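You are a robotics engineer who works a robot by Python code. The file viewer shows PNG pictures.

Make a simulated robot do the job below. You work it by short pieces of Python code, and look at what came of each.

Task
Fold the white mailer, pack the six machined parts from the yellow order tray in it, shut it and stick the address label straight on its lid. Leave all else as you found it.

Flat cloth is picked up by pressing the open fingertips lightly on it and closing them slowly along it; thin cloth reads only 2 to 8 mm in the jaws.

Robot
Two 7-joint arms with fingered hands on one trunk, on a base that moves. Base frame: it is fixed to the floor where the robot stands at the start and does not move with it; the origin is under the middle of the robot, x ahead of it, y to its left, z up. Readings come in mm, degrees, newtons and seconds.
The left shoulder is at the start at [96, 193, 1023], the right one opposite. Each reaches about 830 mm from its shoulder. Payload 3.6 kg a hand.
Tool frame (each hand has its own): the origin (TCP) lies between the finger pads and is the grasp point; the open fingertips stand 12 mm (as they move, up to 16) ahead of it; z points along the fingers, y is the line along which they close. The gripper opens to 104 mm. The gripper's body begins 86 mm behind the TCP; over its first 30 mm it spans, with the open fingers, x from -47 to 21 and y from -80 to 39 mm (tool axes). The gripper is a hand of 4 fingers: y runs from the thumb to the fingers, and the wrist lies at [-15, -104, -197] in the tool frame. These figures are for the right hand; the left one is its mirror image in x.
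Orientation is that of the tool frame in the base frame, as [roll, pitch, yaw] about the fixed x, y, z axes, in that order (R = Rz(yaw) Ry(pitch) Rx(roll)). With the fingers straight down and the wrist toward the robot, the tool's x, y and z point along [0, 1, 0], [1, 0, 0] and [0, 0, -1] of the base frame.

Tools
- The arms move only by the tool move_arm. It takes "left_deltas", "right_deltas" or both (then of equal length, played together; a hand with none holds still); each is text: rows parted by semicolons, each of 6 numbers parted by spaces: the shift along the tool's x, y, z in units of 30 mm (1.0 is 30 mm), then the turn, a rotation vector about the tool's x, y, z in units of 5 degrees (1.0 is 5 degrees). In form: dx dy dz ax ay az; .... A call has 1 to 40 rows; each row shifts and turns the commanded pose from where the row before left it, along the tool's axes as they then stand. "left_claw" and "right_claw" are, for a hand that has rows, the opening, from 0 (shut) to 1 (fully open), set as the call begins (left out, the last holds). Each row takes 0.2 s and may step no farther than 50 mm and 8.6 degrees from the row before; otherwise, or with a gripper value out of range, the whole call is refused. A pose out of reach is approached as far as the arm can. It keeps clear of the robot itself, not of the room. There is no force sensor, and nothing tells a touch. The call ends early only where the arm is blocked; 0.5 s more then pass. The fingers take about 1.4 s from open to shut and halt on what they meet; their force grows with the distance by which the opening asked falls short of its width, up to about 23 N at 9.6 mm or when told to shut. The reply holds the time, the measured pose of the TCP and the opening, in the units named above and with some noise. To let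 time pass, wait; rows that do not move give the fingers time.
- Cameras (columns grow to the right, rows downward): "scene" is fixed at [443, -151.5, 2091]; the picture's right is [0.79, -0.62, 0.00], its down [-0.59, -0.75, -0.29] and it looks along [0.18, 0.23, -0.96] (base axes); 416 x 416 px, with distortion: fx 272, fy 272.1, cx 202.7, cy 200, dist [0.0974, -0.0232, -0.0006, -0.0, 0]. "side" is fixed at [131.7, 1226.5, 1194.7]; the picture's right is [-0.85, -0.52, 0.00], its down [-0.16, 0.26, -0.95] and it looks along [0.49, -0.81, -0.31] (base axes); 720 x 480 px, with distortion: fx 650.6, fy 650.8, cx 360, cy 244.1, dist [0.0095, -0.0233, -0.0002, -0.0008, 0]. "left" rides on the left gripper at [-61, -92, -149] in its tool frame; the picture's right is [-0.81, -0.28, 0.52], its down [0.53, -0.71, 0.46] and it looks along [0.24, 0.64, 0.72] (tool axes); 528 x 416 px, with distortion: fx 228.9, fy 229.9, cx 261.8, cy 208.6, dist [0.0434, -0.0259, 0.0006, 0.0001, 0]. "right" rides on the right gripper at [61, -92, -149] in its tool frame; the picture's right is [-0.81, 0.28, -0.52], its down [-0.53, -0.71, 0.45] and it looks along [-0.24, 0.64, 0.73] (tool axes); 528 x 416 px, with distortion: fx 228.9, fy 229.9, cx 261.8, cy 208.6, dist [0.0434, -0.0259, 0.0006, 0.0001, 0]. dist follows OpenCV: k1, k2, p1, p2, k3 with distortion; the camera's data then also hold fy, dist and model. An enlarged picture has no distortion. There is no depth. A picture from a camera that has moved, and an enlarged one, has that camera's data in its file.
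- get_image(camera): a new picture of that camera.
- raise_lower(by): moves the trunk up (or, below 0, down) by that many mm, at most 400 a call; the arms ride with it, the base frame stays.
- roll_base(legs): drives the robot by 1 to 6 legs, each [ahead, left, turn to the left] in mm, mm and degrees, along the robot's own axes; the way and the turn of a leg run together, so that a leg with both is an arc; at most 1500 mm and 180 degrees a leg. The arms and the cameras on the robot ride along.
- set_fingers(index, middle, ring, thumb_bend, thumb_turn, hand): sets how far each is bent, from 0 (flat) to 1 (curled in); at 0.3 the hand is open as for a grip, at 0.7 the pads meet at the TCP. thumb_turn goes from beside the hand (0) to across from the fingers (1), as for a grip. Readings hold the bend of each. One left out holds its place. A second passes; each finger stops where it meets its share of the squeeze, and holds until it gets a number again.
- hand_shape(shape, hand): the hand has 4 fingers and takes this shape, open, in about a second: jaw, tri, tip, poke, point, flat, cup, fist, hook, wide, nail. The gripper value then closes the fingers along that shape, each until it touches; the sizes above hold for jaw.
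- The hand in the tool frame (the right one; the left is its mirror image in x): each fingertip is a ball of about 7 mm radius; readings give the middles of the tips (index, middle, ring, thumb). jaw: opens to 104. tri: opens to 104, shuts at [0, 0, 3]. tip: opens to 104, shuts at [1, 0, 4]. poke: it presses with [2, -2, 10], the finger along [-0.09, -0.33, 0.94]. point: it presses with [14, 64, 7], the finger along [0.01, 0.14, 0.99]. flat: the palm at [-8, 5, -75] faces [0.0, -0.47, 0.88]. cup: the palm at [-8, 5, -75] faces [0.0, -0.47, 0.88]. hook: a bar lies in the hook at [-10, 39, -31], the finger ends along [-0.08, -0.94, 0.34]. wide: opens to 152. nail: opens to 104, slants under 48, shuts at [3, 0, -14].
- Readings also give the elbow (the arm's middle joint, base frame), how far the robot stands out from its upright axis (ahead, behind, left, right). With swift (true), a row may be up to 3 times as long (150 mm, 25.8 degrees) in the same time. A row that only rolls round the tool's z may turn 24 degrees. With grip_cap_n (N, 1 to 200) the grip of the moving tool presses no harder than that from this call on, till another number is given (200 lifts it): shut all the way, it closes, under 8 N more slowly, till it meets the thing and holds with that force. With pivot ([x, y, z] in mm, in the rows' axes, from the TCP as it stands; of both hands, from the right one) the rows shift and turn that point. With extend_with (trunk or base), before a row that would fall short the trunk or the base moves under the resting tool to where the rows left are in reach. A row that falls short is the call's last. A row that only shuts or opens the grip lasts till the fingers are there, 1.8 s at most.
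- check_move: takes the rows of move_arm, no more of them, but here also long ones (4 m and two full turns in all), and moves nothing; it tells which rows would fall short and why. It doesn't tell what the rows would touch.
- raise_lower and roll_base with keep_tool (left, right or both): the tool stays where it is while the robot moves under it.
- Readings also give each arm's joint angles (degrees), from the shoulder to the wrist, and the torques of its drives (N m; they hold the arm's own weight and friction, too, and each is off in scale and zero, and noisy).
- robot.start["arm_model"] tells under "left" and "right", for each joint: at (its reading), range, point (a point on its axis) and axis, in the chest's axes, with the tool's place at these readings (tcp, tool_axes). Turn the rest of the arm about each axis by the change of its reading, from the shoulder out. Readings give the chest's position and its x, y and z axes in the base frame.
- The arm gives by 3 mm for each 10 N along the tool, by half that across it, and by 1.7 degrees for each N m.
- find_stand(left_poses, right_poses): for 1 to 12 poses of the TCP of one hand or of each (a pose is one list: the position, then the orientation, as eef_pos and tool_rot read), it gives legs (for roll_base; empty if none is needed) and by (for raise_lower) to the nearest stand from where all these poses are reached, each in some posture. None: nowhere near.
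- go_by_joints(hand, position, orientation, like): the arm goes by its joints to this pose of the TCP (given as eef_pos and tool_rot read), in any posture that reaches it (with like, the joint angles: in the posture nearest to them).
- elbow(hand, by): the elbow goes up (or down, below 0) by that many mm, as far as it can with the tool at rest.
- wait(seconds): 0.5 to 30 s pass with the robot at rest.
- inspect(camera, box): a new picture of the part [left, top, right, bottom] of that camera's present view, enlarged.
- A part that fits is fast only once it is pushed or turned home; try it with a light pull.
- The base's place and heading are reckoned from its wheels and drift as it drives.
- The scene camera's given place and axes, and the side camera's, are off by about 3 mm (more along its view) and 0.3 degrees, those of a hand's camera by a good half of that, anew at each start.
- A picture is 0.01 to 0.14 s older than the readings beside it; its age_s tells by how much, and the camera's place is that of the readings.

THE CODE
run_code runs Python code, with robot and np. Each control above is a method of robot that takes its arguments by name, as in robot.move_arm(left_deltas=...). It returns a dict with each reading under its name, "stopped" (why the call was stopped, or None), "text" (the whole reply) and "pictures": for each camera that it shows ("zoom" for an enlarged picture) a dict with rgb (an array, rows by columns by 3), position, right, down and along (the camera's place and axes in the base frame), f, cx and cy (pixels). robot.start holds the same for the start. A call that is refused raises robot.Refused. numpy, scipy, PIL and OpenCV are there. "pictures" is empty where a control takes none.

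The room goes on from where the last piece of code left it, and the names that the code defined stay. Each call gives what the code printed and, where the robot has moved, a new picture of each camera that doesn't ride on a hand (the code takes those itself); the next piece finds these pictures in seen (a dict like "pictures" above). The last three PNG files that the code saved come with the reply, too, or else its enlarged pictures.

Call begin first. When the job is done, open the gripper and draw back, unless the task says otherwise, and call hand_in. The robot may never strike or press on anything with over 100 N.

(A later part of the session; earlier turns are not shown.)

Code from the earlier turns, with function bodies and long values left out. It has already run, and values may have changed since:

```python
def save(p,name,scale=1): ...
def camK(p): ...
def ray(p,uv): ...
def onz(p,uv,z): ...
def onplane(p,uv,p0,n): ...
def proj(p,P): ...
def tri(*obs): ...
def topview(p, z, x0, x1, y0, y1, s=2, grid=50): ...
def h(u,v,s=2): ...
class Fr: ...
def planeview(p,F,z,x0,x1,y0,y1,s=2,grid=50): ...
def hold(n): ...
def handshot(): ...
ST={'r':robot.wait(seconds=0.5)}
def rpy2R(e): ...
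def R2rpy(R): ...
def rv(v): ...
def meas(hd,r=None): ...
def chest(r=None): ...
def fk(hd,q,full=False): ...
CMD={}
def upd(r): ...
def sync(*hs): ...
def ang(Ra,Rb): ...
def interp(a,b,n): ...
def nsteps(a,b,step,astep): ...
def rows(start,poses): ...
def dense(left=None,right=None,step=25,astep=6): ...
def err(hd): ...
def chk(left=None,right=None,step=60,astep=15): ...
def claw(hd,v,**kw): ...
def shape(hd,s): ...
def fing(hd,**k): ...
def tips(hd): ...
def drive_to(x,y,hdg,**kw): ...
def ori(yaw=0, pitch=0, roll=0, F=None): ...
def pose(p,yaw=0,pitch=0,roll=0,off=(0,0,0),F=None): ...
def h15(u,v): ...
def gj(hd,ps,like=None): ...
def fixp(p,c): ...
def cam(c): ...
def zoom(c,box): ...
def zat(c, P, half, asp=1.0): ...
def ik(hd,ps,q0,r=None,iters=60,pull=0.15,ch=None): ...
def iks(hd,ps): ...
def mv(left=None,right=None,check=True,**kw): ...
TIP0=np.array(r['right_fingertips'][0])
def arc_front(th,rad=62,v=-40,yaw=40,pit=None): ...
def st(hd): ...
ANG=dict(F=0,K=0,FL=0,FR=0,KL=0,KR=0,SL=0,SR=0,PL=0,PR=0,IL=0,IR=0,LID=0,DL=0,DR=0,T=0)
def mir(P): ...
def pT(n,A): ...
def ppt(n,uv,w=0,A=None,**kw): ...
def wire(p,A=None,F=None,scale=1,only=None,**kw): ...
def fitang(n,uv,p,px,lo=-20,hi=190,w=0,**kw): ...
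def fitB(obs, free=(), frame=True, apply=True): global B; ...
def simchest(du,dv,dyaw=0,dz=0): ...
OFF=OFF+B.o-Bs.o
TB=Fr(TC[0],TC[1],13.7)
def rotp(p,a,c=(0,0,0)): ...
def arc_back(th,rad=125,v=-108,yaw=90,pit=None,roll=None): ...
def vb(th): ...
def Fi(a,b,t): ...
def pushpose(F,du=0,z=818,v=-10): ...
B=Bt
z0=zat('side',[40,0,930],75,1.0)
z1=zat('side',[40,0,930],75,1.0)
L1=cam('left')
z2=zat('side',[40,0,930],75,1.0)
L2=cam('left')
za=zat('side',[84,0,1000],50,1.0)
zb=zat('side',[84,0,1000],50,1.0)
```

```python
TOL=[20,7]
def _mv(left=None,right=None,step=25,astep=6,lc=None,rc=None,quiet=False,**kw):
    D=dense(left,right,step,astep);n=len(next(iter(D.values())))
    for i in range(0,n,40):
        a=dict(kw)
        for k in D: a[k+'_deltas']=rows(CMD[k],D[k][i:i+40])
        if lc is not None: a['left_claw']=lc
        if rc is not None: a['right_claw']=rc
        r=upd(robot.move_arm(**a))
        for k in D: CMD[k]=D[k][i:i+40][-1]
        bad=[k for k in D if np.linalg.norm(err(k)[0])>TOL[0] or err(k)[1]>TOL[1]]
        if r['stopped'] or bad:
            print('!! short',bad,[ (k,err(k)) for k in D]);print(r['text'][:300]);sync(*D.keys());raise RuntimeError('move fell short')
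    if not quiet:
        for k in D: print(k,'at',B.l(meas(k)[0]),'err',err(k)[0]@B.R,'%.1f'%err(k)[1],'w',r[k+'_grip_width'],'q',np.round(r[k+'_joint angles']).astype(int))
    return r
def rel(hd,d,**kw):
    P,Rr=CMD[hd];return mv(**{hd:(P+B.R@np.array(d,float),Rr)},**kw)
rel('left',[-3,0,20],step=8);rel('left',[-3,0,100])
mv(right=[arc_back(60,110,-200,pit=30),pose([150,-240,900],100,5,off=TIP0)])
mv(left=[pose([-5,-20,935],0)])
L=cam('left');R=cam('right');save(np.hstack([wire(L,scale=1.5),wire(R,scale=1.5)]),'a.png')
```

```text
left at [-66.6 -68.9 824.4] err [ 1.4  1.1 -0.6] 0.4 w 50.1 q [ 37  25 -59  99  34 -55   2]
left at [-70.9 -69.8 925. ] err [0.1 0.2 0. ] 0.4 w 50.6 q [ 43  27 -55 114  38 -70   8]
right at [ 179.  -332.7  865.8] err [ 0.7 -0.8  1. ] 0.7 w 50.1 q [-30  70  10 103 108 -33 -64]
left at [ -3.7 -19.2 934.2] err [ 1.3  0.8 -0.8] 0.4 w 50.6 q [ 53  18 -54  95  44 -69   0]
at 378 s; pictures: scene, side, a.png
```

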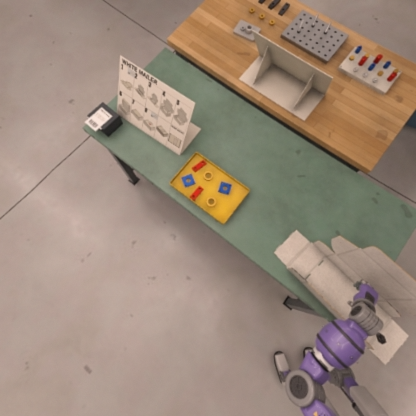

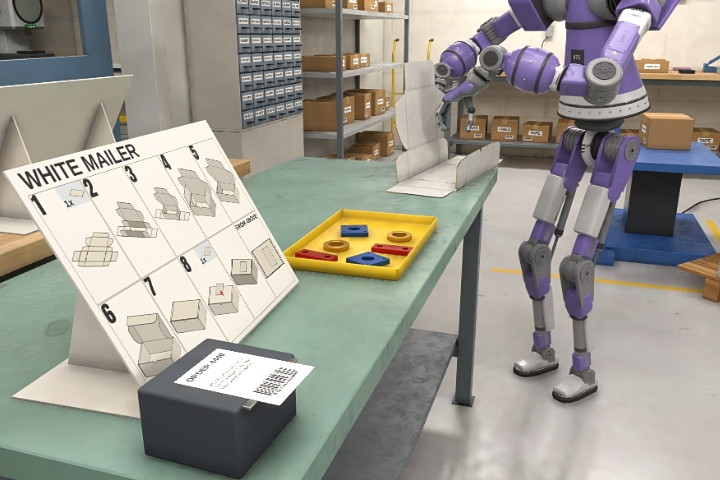

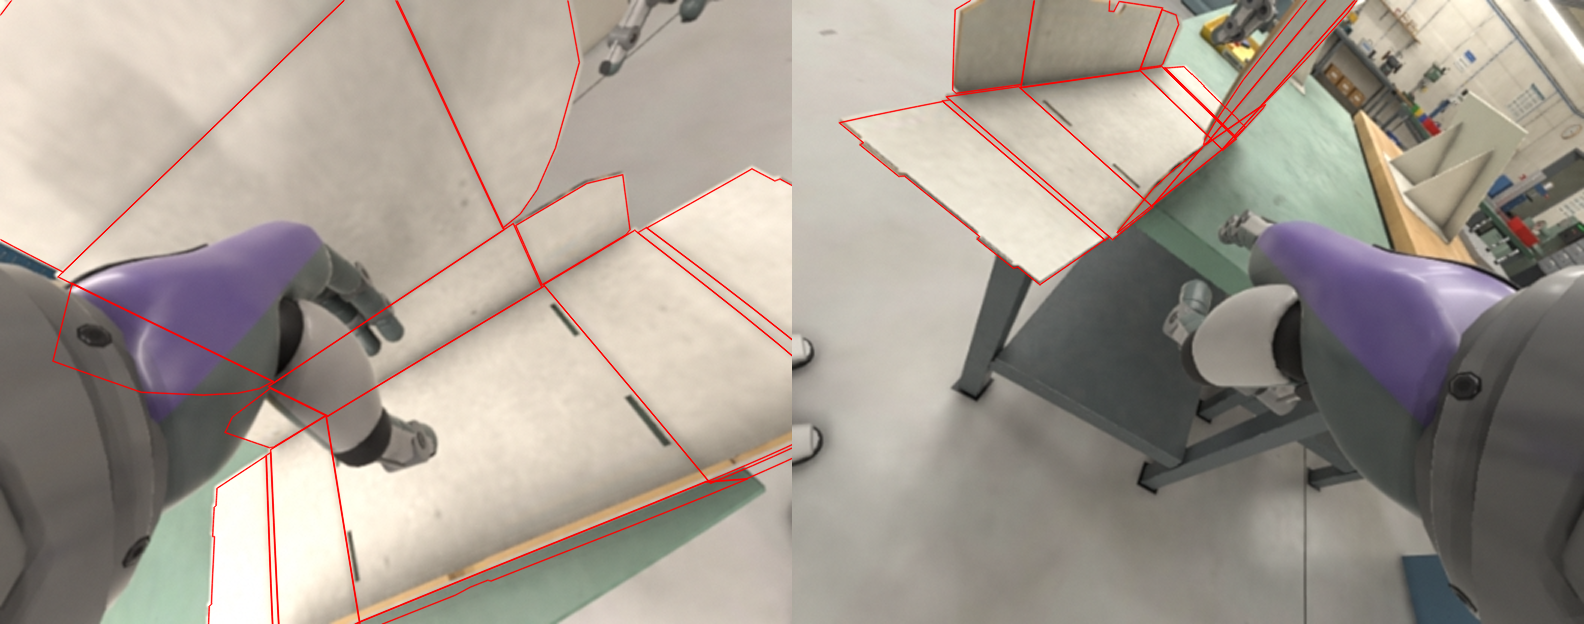

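```python
ANG['F']=88
mv(left=[pose([0,-20,830],0),pose([0,-20,816],0)],step=12);mv(left=pose([0,-20,805],0),step=5);st('left')
TIPS={'right':TIP0,'left':TIP0*[-1,1,1]}
def earpose(n,th,r=60,hh=40,yaw=None,pit=-5):
    sg=1 if n[1]=='L' else -1;fb=1 if n[0]=='K' else -1
    p=ppt(n,(fb*(84+hh),sg*(125.5+r)),-8.5,**{n:th})
    if yaw is None: yaw=np.interp(th,[0,90,130],[100,88,78]) if fb>0 else np.interp(th,[0,90,130],[65,88,98])
    return pose(p,-sg*yaw,pit,off=TIPS['left' if sg>0 else 'right'])
mv(right=[earpose('KR',-25,r=75),earpose('KR',-12)],step=15)
mv(right=[earpose('KR',t) for t in range(-5,61,5)],step=8);st('right');L0=cam('left')
mv(right=[earpose('KR',t) for t in range(65,126,5)],step=8);st('right');L1=cam('left')
mv(right=[earpose('KR',t) for t in range(120,59,-10)],step=8);L2=cam('left');R2=cam('right')
save(np.vstack([np.hstack([wire(L0,scale=1.4,KR=55),wire(L1,scale=1.4,KR=120)]),np.hstack([wire(L2,scale=1.4,KR=88),wire(R2,scale=1.4,KR=88)])]),'a.png')
```

```text
left at [  1.3 -19.5 814.8] err [ 1.3  0.5 -1.2] 0.3 w 50.2 q [ 47  14 -58  77  42 -50  -9]
left at [  3.1 -18.8 813.9] err [3.1 1.2 8.9] 0.1 w 50.9 q [ 47  14 -58  76  42 -50 -10]
left tips [[33, -25, 810], [35, -8, 810], [36, 8, 814], [-32, -18, 811]] bend [0.52, 0.51, 0.51, 0.49, 1.0] tq [-0.17, -0.31, -0.8, -0.3] err [3.1 1.2 8.9]
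right at [ 139.  -280.4  821.7] err [ 1.  -1.4  0.6] 0.5 w 50.1 q [  1  65 -22 105  71 -39 -30]
right at [  57.2 -265.6  829.8] err [ 1.5 -3.3  1.5] 0.5 w 52.4 q [ -7  56 -18 120  41 -46  -1]
right tips [[36, -164, 850], [67, -267, 887], [82, -270, 893], [38, -233, 853]] bend [0.0, 1.0, 1.0, 1.0, 0.87] tq [5.36, 0.08, 0.99, 0.05] err [ 1.5 -3.3  1.5]
right at [  28.2 -200.4  829. ] err [ 1.1 -2.5  0.1] 0.5 w 49.7 q [  2  38 -22 120  23 -61  13]
right tips [[29, -101, 845], [37, -204, 887], [52, -210, 892], [16, -164, 853]] bend [0.0, 1.0, 1.0, 1.0, 0.87] tq [6.31, -0.19, 0.94, 0.03] err [ 1.1 -2.5  0.1]
right at [  56.9 -264.1  828. ] err [ 1.2 -1.8 -0.3] 0.5 w 50.1 q [ -7  56 -19 120  41 -46   0]
at 393 s; pictures: scene, side, a.png
```

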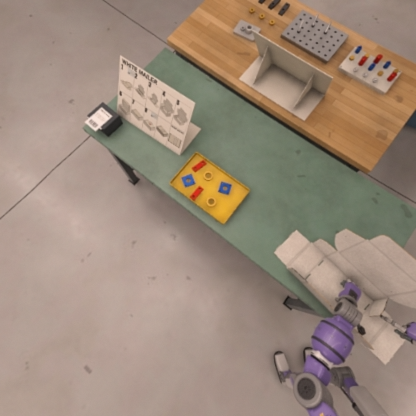

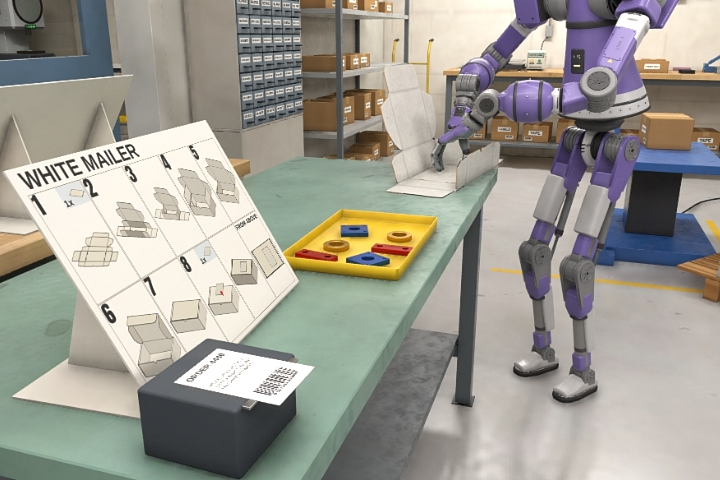

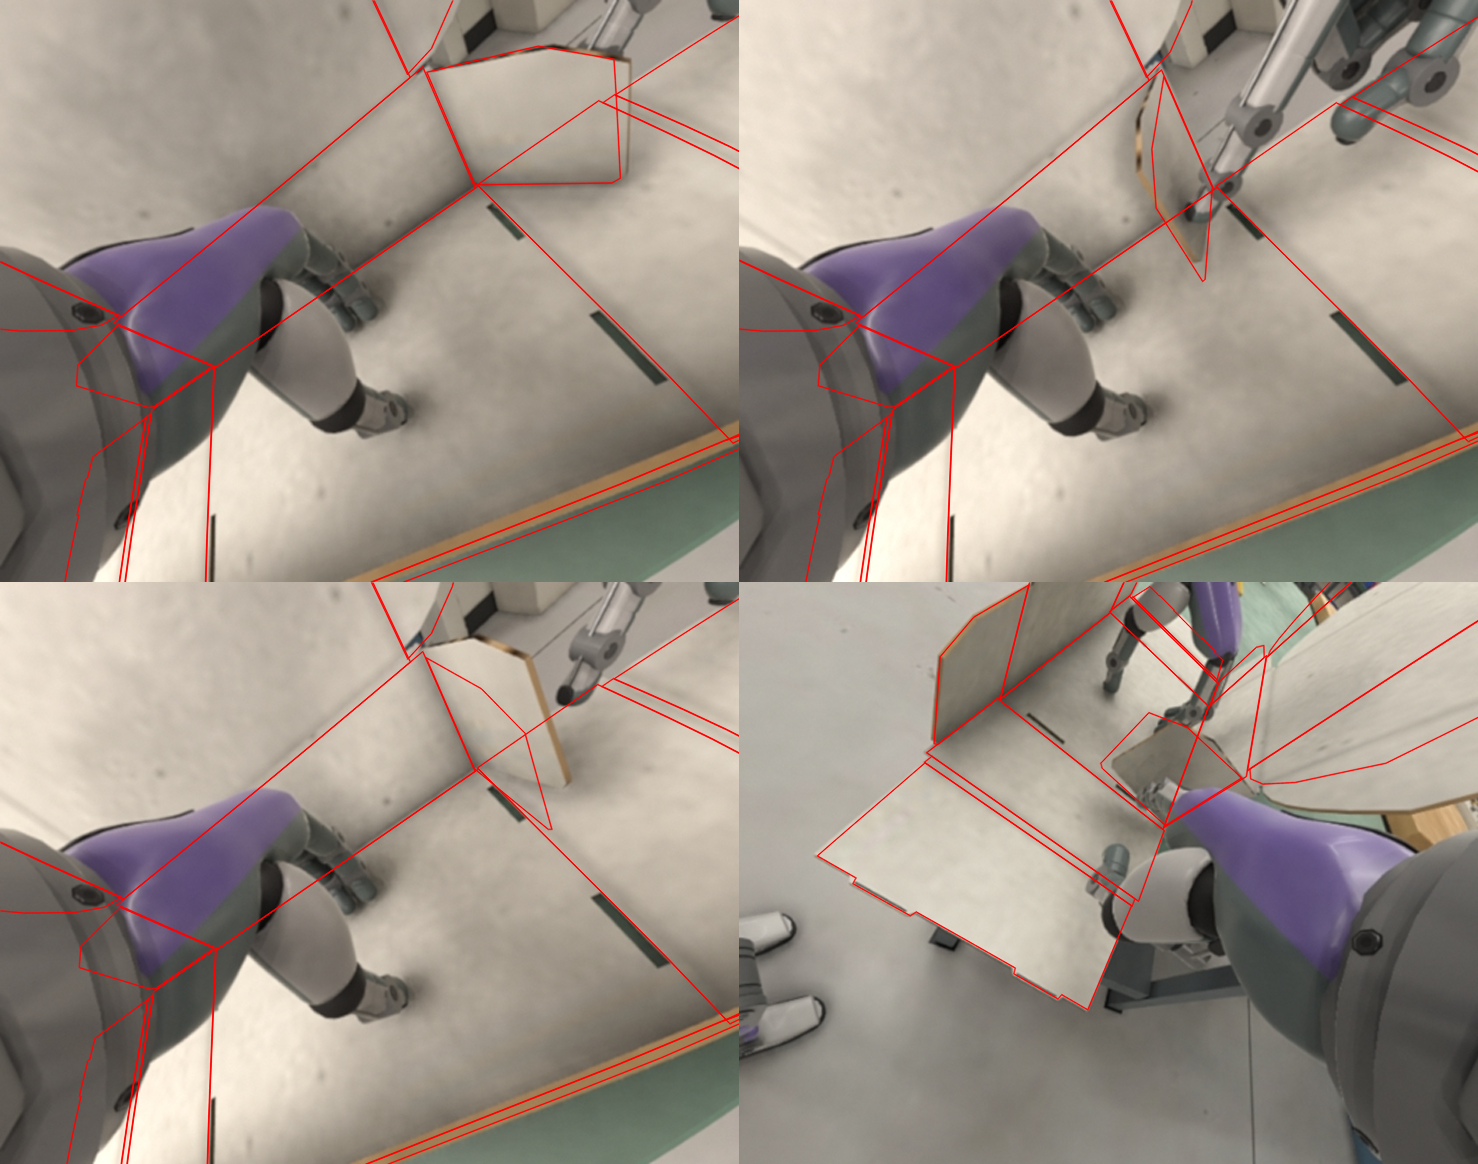

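```python
ANG['KR']=78
fitB([(L2,1.4,'KR',(147,-204.5),0,(530,657-582)),(L2,1.4,'KR',(88,-203),0,(569,784-582)),(R2,1.4,'KR',(147,-204.5),0,(1147-739,733-582)),(R2,1.4,'KR',(88,-203),0,(1112-739,766-582))],free=['K','KR'],frame=False)
mv(right=[earpose('KR',t) for t in range(65,141,5)],step=8);st('right');L1=cam('left')
mv(right=[earpose('KR',t) for t in range(130,59,-10)],step=8);L2=cam('left');R2=cam('right')
save(np.vstack([np.hstack([wire(L1,scale=1.4,KR=135),wire(L1,scale=1.4,KR=135)*0]),np.hstack([wire(L2,scale=1.4,KR=90),wire(R2,scale=1.4,KR=90)])]),'a.png')
```

```text
shift [ 257.1 3499.1    0. ] yaw 3505.59 {'K': 75.5, 'KR': 76.3} res [ 5.3  3.9 12.8  6.6]
right at [  41.7 -187.1  833.6] err [ 0.8 -2.5  0. ] 0.4 w 49.4 q [  6  38 -23 118  25 -63  13]
right tips [[51, -90, 849], [51, -191, 891], [65, -197, 897], [31, -151, 857]] bend [0.02, 1.0, 1.0, 1.0, 0.87] tq [6.26, -0.37, 0.94, 0.15] err [ 0.8 -2.5  0. ]
right at [  63.9 -265.5  835.1] err [ 1.1 -3.2  0.9] 0.4 w 50.8 q [ -6  58 -18 120  43 -46  -1]
at 401 s; pictures: scene, side, a.png
```

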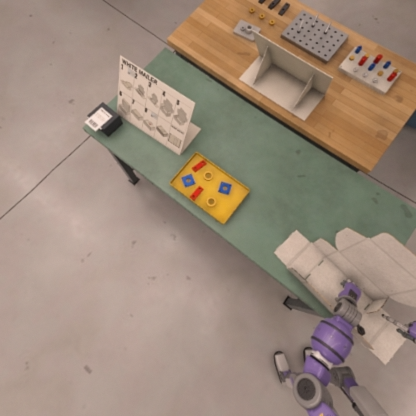

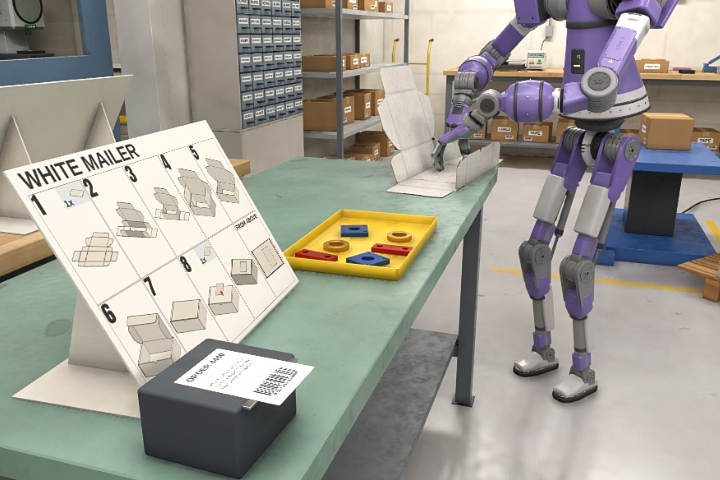

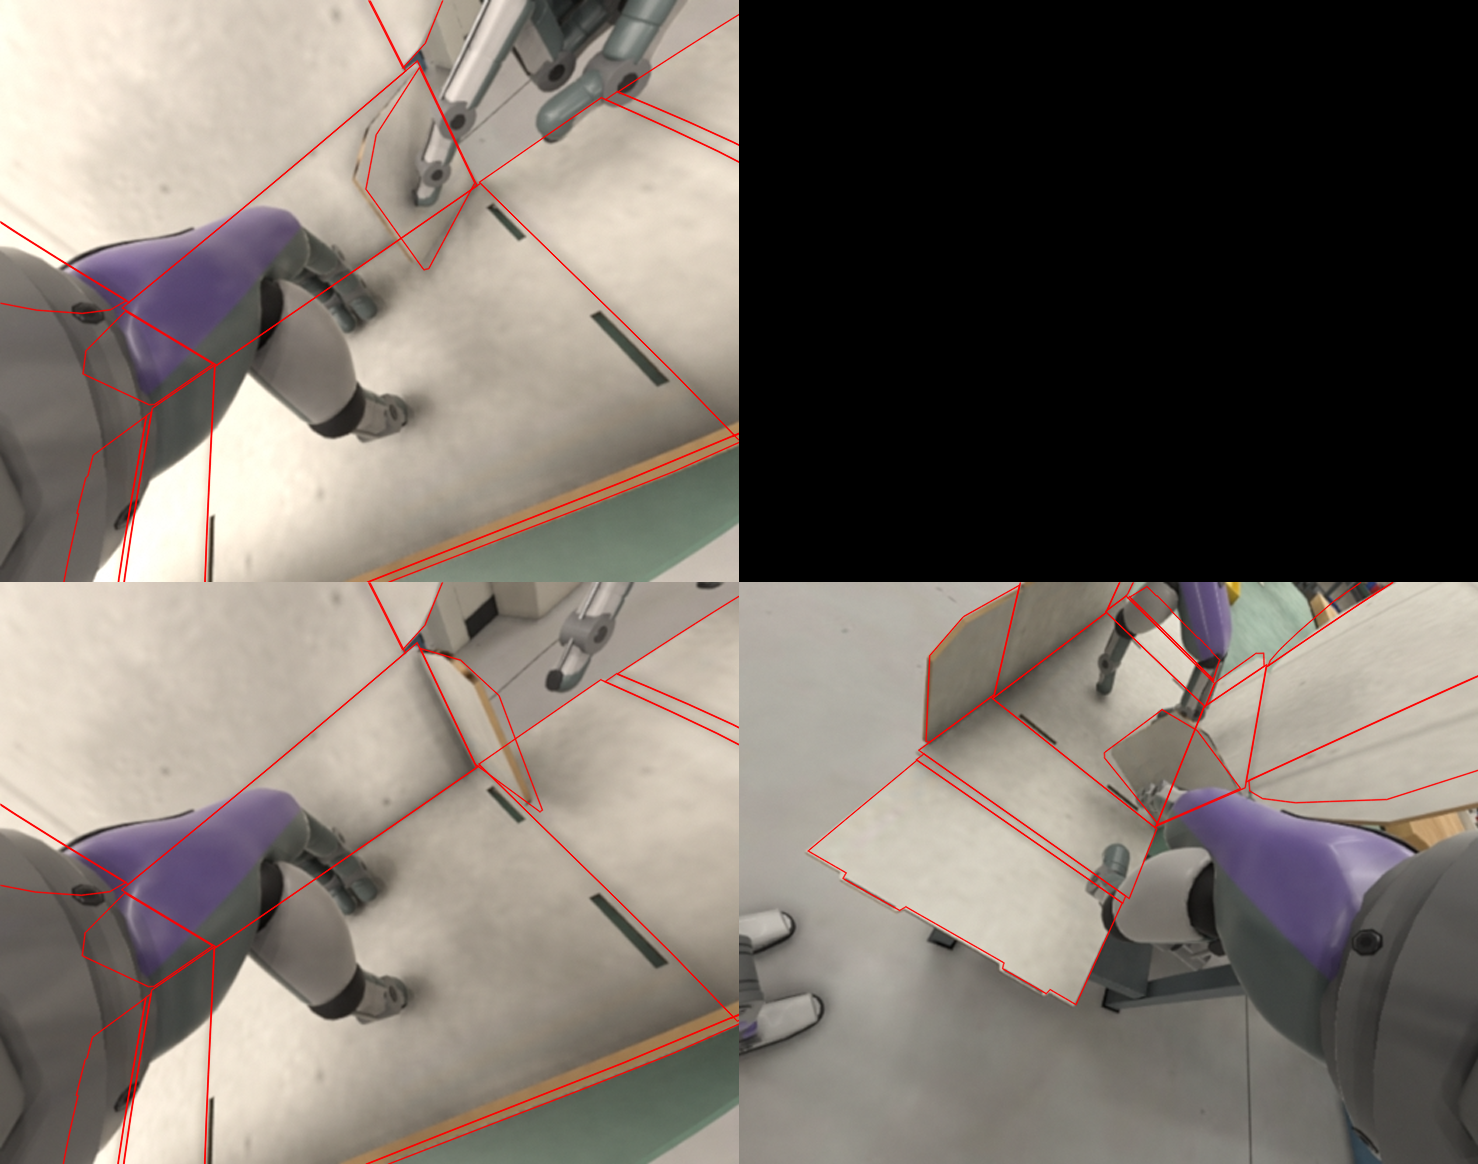

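```python
ANG['KR']=94;ANG['K']=73.5
def RF():
    x,y,hh=ST['r']['robot x, y, heading'];return Fr(x,y,hh)
rel('left',[0,0,20],step=8,quiet=True)
mv(left=[pose([0,-20,960],0),pose([340,170,1080],-30,F=RF())],right=[pose([60,-220,930],90,-5,off=TIP0),pose([360,-200,1080],30,F=RF())])
print(B.l(meas('left')[0]),B.l(meas('right')[0]),np.round(B.l(tips('right'))))
x,y,hh=ST['r']['robot x, y, heading']
upd(robot.roll_base(legs=[[-90,0,0],[0,0,float(B.yaw-hh)]]));sync()
p=B.w([-385,0,0]);drive_to(p[0],p[1],ST['r']['robot x, y, heading'][2])
print('robot',B.l(ST['r']['robot x, y, heading'][:2]+[0]),ST['r']['robot x, y, heading'][2]-B.yaw)
L=cam('left');R=cam('right');save(np.hstack([wire(L,scale=1.5),wire(R,scale=1.5)]),'a.png')
```

```text
left at [-246.1   10.5 1079.9] err [ 1.5  1.5 -0.1] 0.5 w 49.7 q [ 40  60 -25 144  59 -84  32]
right at [  71.2 -184.6 1080.3] err [ 1.5 -2.2  0.3] 0.2 w 50.8 q [-26 108  27 138  66 -41  43]
[-246.1   10.5 1079.9] [  71.2 -184.6 1080.3] [[  67.  -87. 1105.]
 [  80. -192. 1137.]
 [  96. -197. 1143.]
 [  55. -152. 1107.]]
[512.2, -577.3, 4.9]
robot [-389.7    1.2    0. ] 0.6974648734981406
at 416 s; pictures: scene, side, a.png
```

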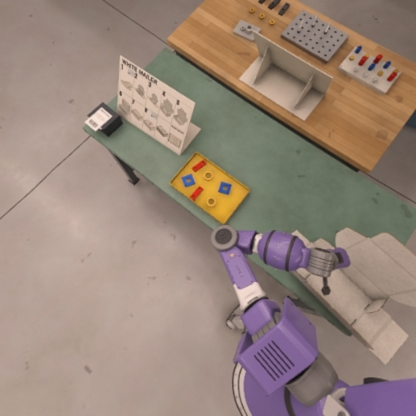

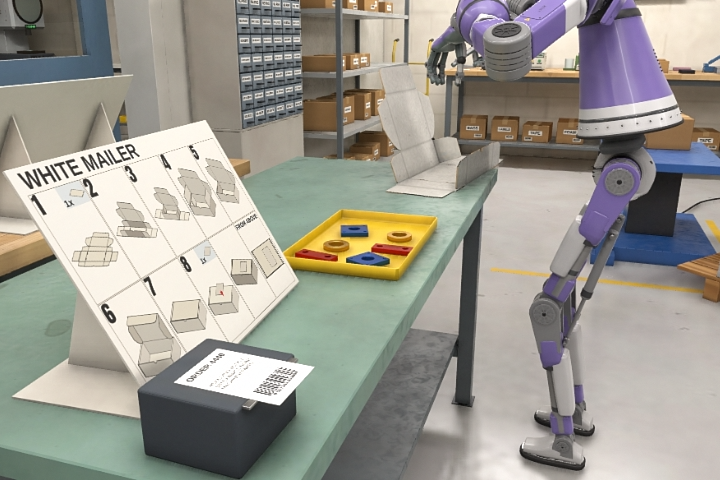

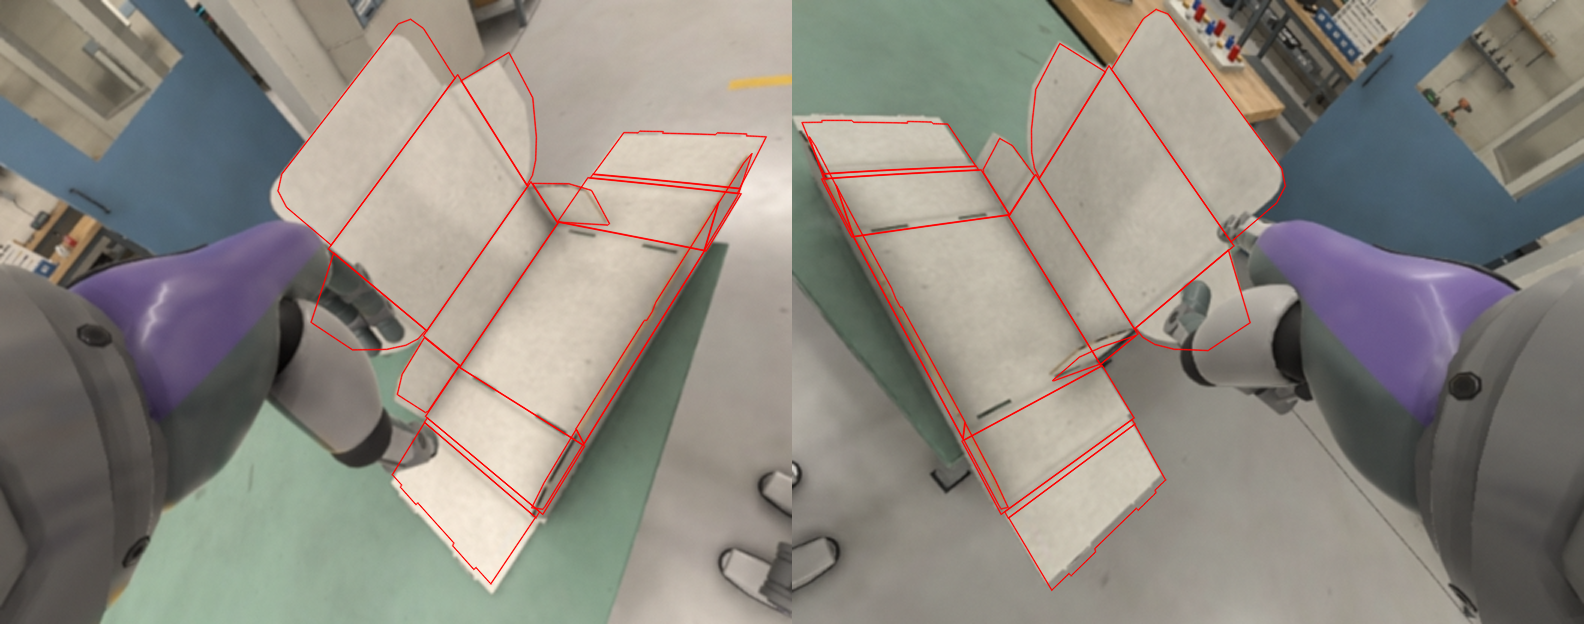

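```python
def rereg(obs,free=()):
    global OFF,TB
    B0=B;fitB(obs,free=free);d=B.o-B0.o;OFF=OFF+d;TB=Fr(*(TB.o+d)[:2],TB.yaw+B.yaw-B0.yaw)
rereg([(L,1.5,'base',(44.5,-121.5),1.5,(582,233)),(L,1.5,'base',(-44.5,-121.5),1.5,(660,249)),(L,1.5,'IL',(-78.5,295),1.5,(491,592)),(R,1.5,'base',(-44.5,121.5),1.5,(97,228)),(R,1.5,'base',(44.5,121.5),1.5,(180,216)),(R,1.5,'base',(-44.5,-121.5),1.5,(202,409)),(R,1.5,'IR',(-78.5,-295),1.5,(256,582))])
ANG['LID']=-1;ANG['K']=73
for nm,hd,ps in [('hold','left',pose([0,20,812],-20)),('FR0','right',earpose('FR',-10)),('FR90','right',earpose('FR',90)),('FR135','right',earpose('FR',135)),('KL0','left',earpose('KL',-15)),('KL135','left',earpose('KL',135))]:
    print(nm);iks(hd,ps)
```

```text
shift [-3.6  7.4  0. ] yaw 4.79 {} res [2.3 1.6 2.8 2.2 2.2 1.5 1.5]
hold
   [ 28  24 -55 104   4 -64  40] margin 40 elbow [-267.  301. 1019.]
FR0
   [ 11  78 -48 114  82 -27 -46] margin 30 elbow [-341. -493. 1213.]
   [ -5  73 -27 114  80 -34 -48] margin 30 elbow [-365. -486. 1190.]
   [ 97   1 146 114 116  74 -12] margin 1 elbow [ -53. -210. 1250.]
FR90
   [ 34  53 -45  91  86 -63 -72] margin 52 elbow [-262. -427. 1116.]
   [ 96 -14 137  91 104  74   6] margin 9 elbow [ -58. -136. 1246.]
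FR135
   [ 42  47 -53  89  85 -67 -75] margin 48 elbow [-230. -404. 1107.]
   [ 97 -20 138  89 100  72   6] margin 3 elbow [ -65. -102. 1252.]
KL0
KL135
   [ 44  44 -49  85  79 -62 -58] margin 53 elbow [-221.  394. 1102.]
   [ 97 -20 136  85 109  71  24] margin 3 elbow [ -66.  109. 1254.]
at 416 s; pictures: none, as the robot has not moved
```

```python
mv(right=pose([-60,-330,1020],55))
gj('right',pose([-130,-270,960],60,-5,off=TIP0),like=[30,60,-45,110,70,-50,-30])
mv(left=[pose([0,30,980],-20),pose([0,20,830],-20),pose([0,20,816],-20)],step=20);mv(left=pose([0,20,805],-20),step=5);st('left')
mv(right=[pose([-125,-200,920],65,-5,off=TIP0),earpose('FR',-28,r=68),earpose('FR',-12)],step=15)
mv(right=[earpose('FR',t) for t in range(-5,61,5)],step=8);st('right');L0=cam('left')
mv(right=[earpose('FR',t) for t in range(65,136,5)],step=8);st('right');L1=cam('left')
mv(right=[earpose('FR',t) for t in range(130,59,-10)],step=8);L2=cam('left');R2=cam('right')
save(np.vstack([np.hstack([wire(L0,scale=1.4,FR=55),wire(L1,scale=1.4,FR=130)]),np.hstack([wire(L2,scale=1.4,FR=90),wire(R2,scale=1.4,FR=90)])]),'a.png')
```

```text
right at [ -60.1 -331.5 1018.1] err [-0.1 -1.5 -1.9] 0.6 w 50.8 q [-20  68  29 119  96 -66 -41]
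right [-168.9 -362.5  942.4] [ 61. 108. -92. 124. 117. -30. -71.] elbow [-409.7 -497.1 1336.3]
left at [  1.2  19.2 815.5] err [ 1.2 -0.8 -0.5] 0.2 w 49.7 q [ 31  26 -60 105   5 -64  44]
left at [  2.3  18.  814.3] err [ 2.3 -2.   9.3] 0.3 w 50.7 q [ 31  26 -59 104   5 -64  44]
left tips [[30, 2, 810], [35, 18, 811], [42, 32, 815], [-30, 31, 811]] bend [0.52, 0.51, 0.51, 0.5, 1.0] tq [-0.7, 0.95, -0.46, -0.25] err [ 2.3 -2.   9.3]
right at [-136.8 -278.9  821.8] err [ 0.8 -0.7 -0.9] 0.5 w 50.8 q [ 50  81 -91 114  81 -19 -41]
right at [ -44.7 -264.8  823.6] err [-1.5 -1.  -1.5] 0.5 w 47.3 q [ 59  67 -88  96 104 -38 -70]
right tips [[-47, -168, 838], [-36, -268, 881], [-21, -274, 887], [-57, -229, 847]] bend [0.02, 1.0, 1.0, 1.0, 0.87] tq [2.74, 0.35, 0.45, 0.1] err [-1.5 -1.  -1.5]
right at [ -11.5 -189.1  824.3] err [ 0.1 -1.6 -0.8] 0.3 w 46.9 q [ 65  53 -89  89 102 -49 -76]
right tips [[-31, -97, 837], [-2, -190, 882], [14, -191, 888], [-34, -159, 848]] bend [0.05, 1.0, 1.0, 1.0, 0.87] tq [2.71, 0.44, 0.2, 0.01] err [ 0.1 -1.6 -0.8]
right at [ -42.1 -265.2  825.6] err [ 1.2 -1.3  0.5] 0.4 w 50.1 q [ 59  67 -86  96 104 -39 -70]
at 442 s; pictures: scene, side, a.png
```

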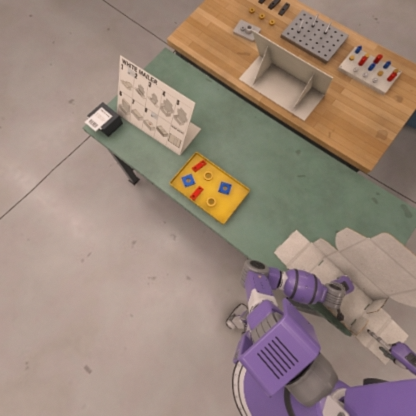

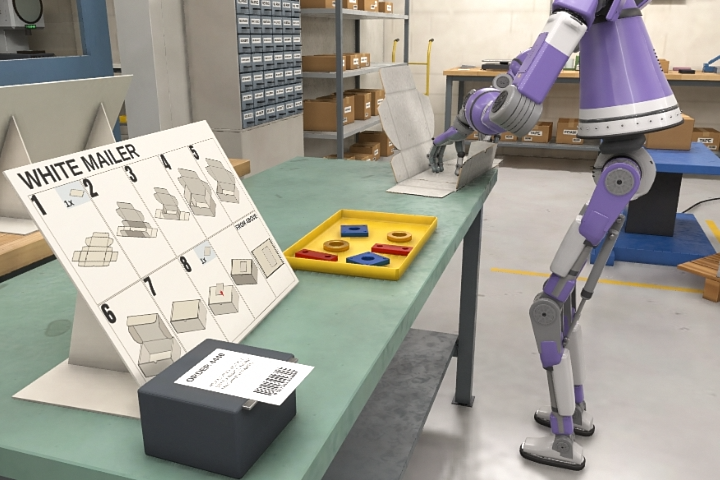

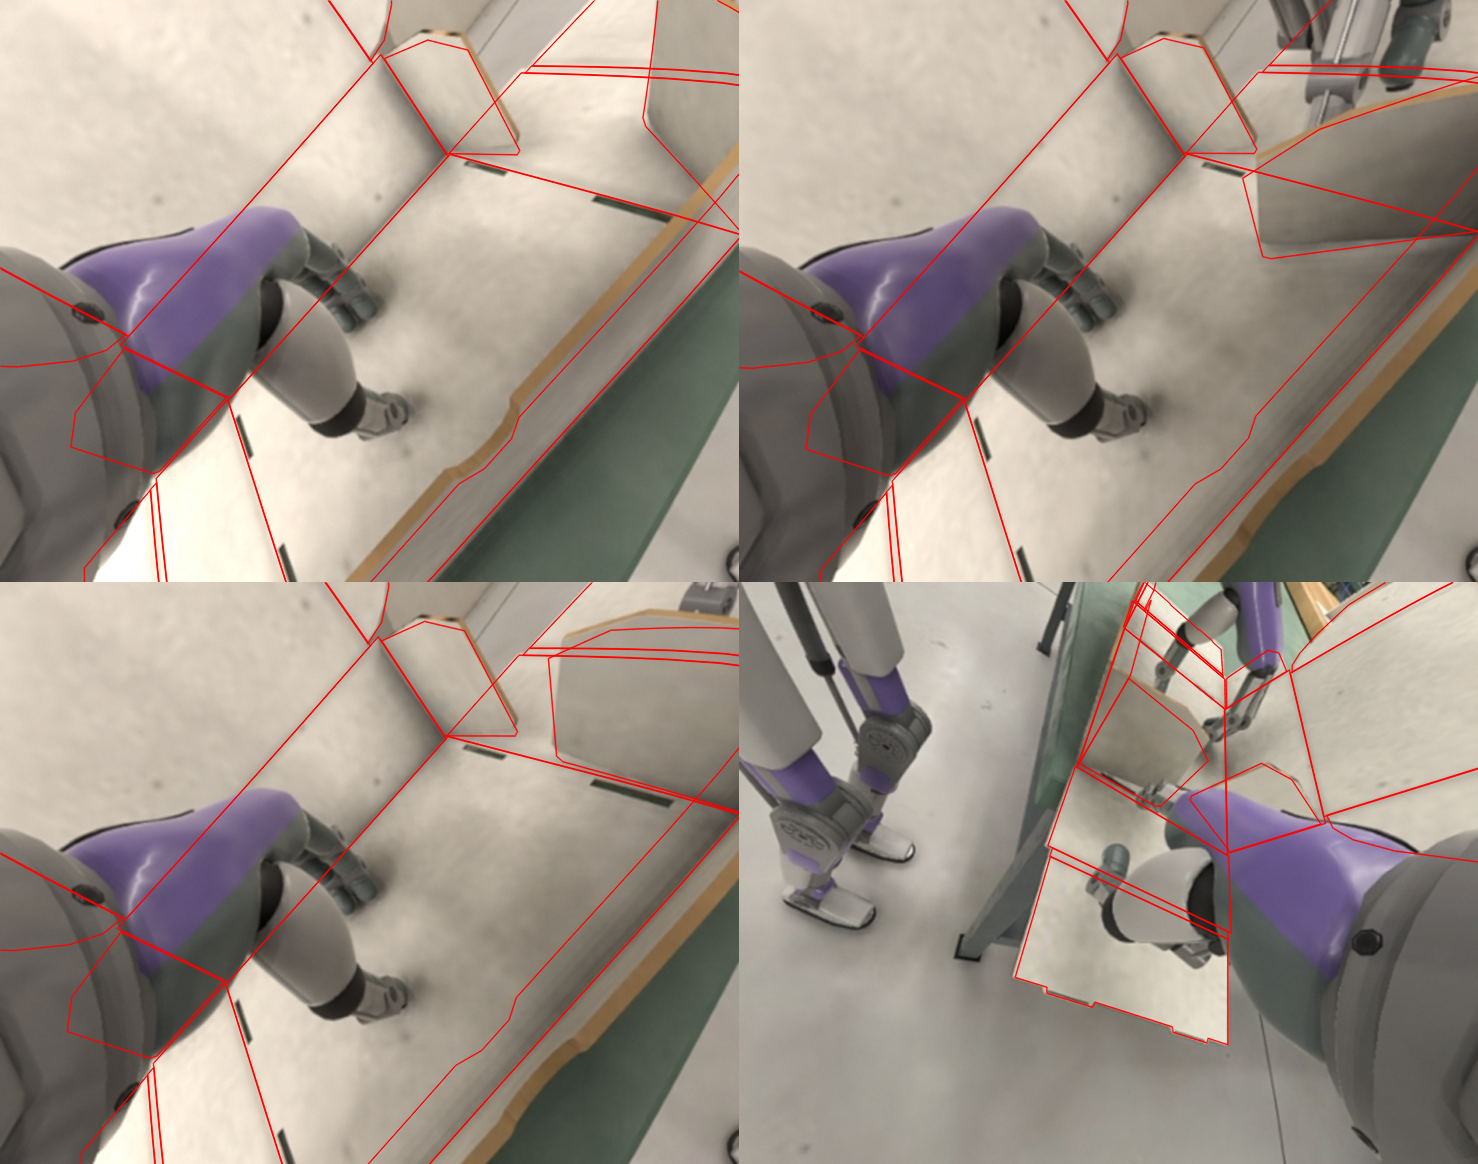

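```python
ANG['FR']=90;ANG['F']=80;ANG['K']=71
rel('left',[0,0,20],step=8,quiet=True)
mv(left=[pose([0,20,960],-20),pose([-30,260,1060],-50)],right=[pose([-40,-200,930],85,-5,off=TIP0),pose([-30,-230,1060],50)])
upd(robot.raise_lower(by=-90));sync()
shape('right','jaw');claw('right',0.48)
shape('left','jaw');shape('left','point');fing('left',index=0.0);upd(robot.wait(seconds=1));print(ST['r']['left_fingertips'],ST['r']['left_joint angles'],ST['r']['right_joint angles'])
L=cam('left');R=cam('right');save(np.hstack([wire(L,scale=1.5),wire(R,scale=1.5)]),'a.png')
for nm,hd,ps in [('hold','right',pose([0,-20,812],20)),('KL0','left',earpose('KL',-15)),('FL0','left',earpose('FL',-15))]:
    print(nm);iks(hd,ps)
```

```text
left at [ -28.7  258.3 1060.6] err [ 1.3 -1.7  0.6] 0.5 w 50.7 q [ 31  86 -25 127  92 -51 -15]
right at [ -29.9 -229.  1058.3] err [ 0.1  1.  -1.7] 0.5 w 50.1 q [ 77  86 -73 130  88 -48  -6]
right width 49.3 [0.51, 0.51, 0.51, 0.5, 1.0]
[0.03, 1.0, 0.99, 0.99, 0.87] [[-11.8, 93.0, -20.4], [10.1, -6.8, -58.4], [24.9, -9.9, -61.8], [-18.1, 31.6, -26.9]]
[[-12.5, 96.0, -24.3], [10.1, -6.8, -58.4], [24.9, -9.9, -61.8], [-18.1, 31.6, -26.9]] [39.4, 104.0, -28.2, 135.3, 100.4, -34.7, -16.8] [58.1, 95.9, -42.4, 139.0, 88.9, -42.8, -5.4]
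hold
   [ 47  31 -59 128   8 -84  48] margin 16 elbow [-200. -330.  942.]
   [  86   37 -101  128 -164   76  -97] margin 0 elbow [ -88. -355. 1060.]
KL0
   [ 79  40 -52  57  92 -86 -94] margin 29 elbow [-108.  378. 1059.]
   [109  -7 118  57  95  91  27] margin 16 elbow [ -11.  183. 1147.]
FL0
   [-23  51  25 135  75 -65 -50] margin 9 elbow [-445.  444. 1056.]
   [  1 108 -34 135  66  -6 -17] margin 9 elbow [-266.  496. 1262.]
   [ 20 102 -49 135  78 -14 -31] margin 9 elbow [-299.  504. 1241.]
   [  -6  112  -30  135 -151    3 -158] margin 9 elbow [-247.  490. 1272.]
   [127   6 142 135 107  74 -25] margin 5 elbow [ -13.  244. 1238.]
at 458 s; pictures: scene, side, a.png
```

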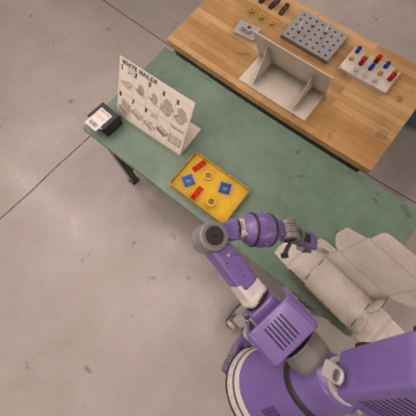

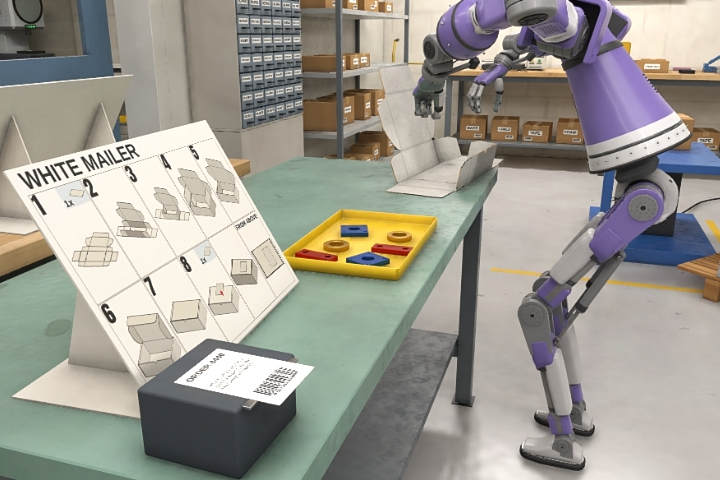

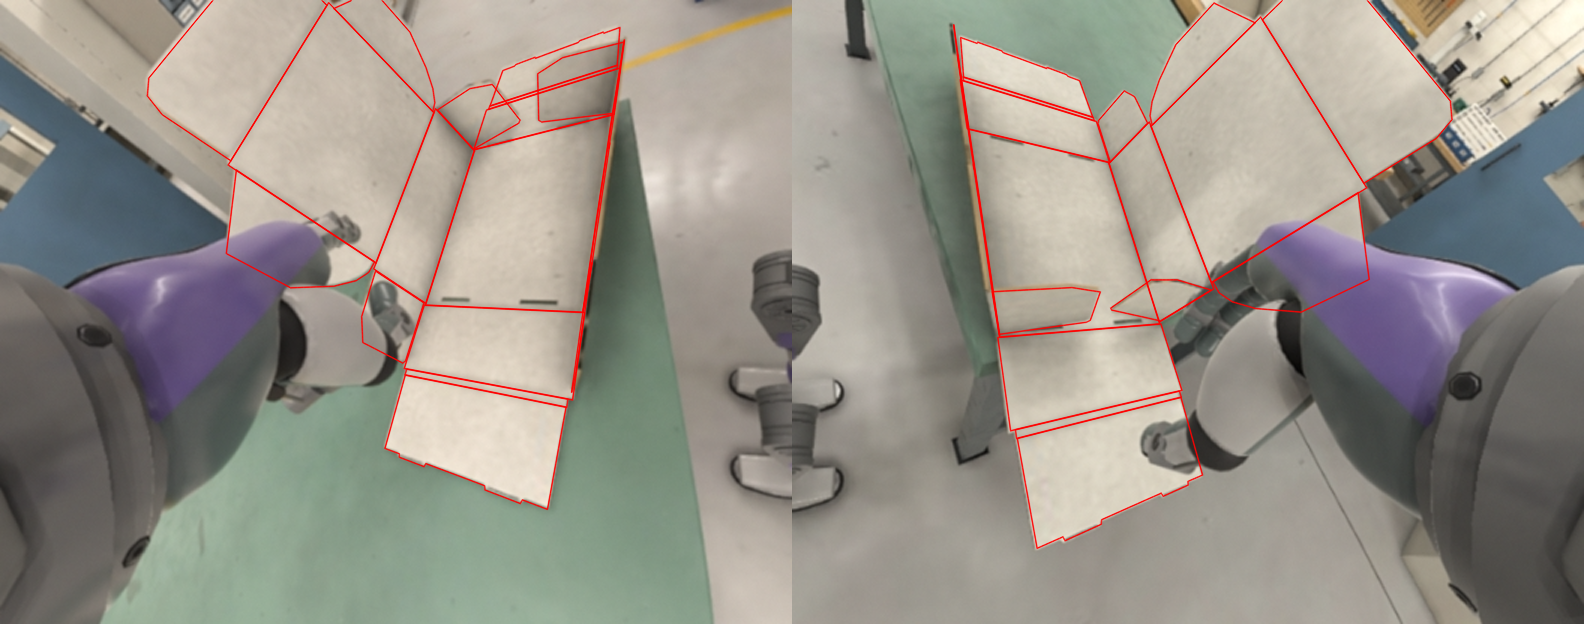

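```python
gj('right',pose([0,-60,940],40),like=[65,35,-55,115,45,-75,10])
gj('left',pose([90,240,930],-85,-5,off=TIPS['left']),like=[70,50,-50,85,85,-75,-60])
mv(right=[pose([0,-20,920],35),pose([0,-20,830],35),pose([0,-20,816],35)],step=20);mv(right=pose([0,-20,805],35),step=5);st('right')
mv(left=[pose([140,225,880],-95,-5,off=TIPS['left']),earpose('KL',-25,r=75,yaw=95),earpose('KL',-12,yaw=95)],step=15)
mv(left=[earpose('KL',t,yaw=np.interp(t,[0,90,130],[95,88,78])) for t in range(-5,61,5)],step=8);st('left');R0_=cam('right')
mv(left=[earpose('KL',t) for t in range(65,136,5)],step=8);st('left');R1=cam('right')
mv(left=[earpose('KL',t) for t in range(130,59,-10)],step=8);L2=cam('left');R2=cam('right')
save(np.vstack([np.hstack([wire(R0_,scale=1.4,KL=55),wire(R1,scale=1.4,KL=130)]),np.hstack([wire(L2,scale=1.4,KL=90),wire(R2,scale=1.4,KL=90)])]),'a.png')
```

```text
right [ -0.8 -60.  939.1] [ 61.  42. -45. 140.  44. -88.  32.] elbow [-155.2 -383.5 1009. ]
left [ 93.1 340.8 911.9] [ 70.  60. -38.  83.  99. -88. -73.] elbow [-184.1  457.3 1090.2]
right at [  1.4 -19.  817.1] err [1.4 1.  1.1] 0.2 w 49.3 q [ 50  35 -58 127  20 -75  34]
right at [  2.  -18.6 814.8] err [2.  1.4 9.8] 0.3 w 50.0 q [ 50  36 -58 127  20 -74  35]
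right tips [[25, 5, 811], [35, -10, 811], [45, -22, 815], [-25, -38, 812]] bend [0.51, 0.52, 0.51, 0.5, 1.0] tq [-0.07, 0.39, -0.98, -0.13] err [2.  1.4 9.8]
left at [137.2 281.6 814. ] err [-0.2  0.4 -0.5] 0.4 w 50.5 q [ 73  43 -45  64  90 -85 -87]
left at [ 63.7 262.9 836.7] err [-0.3  0.2 -0.3] 0.7 w 48.6 q [ 62  57 -43  94  93 -77 -69]
left tips [[52, 167, 850], [74, 264, 895], [88, 267, 899], [46, 229, 860]] bend [0.02, 1.0, 1.0, 0.99, 0.87] tq [2.83, 0.94, -0.04, -0.11] err [-0.3  0.2 -0.3]
left at [ 40.6 187.6 837.7] err [-1.1 -1.1  0.5] 0.2 w 51.0 q [ 58  56 -44 109  82 -68 -42]
left tips [[46, 88, 856], [50, 191, 896], [64, 197, 900], [30, 151, 862]] bend [0.0, 1.0, 1.0, 0.99, 0.87] tq [3.18, 0.57, 0.59, -0.04] err [-1.1 -1.1  0.5]
left at [ 67.8 263.3 836.6] err [ 0.9  1.  -0.4] 0.4 w 51.0 q [ 64  56 -44  92  94 -78 -71]
at 480 s; pictures: scene, side, a.png
```

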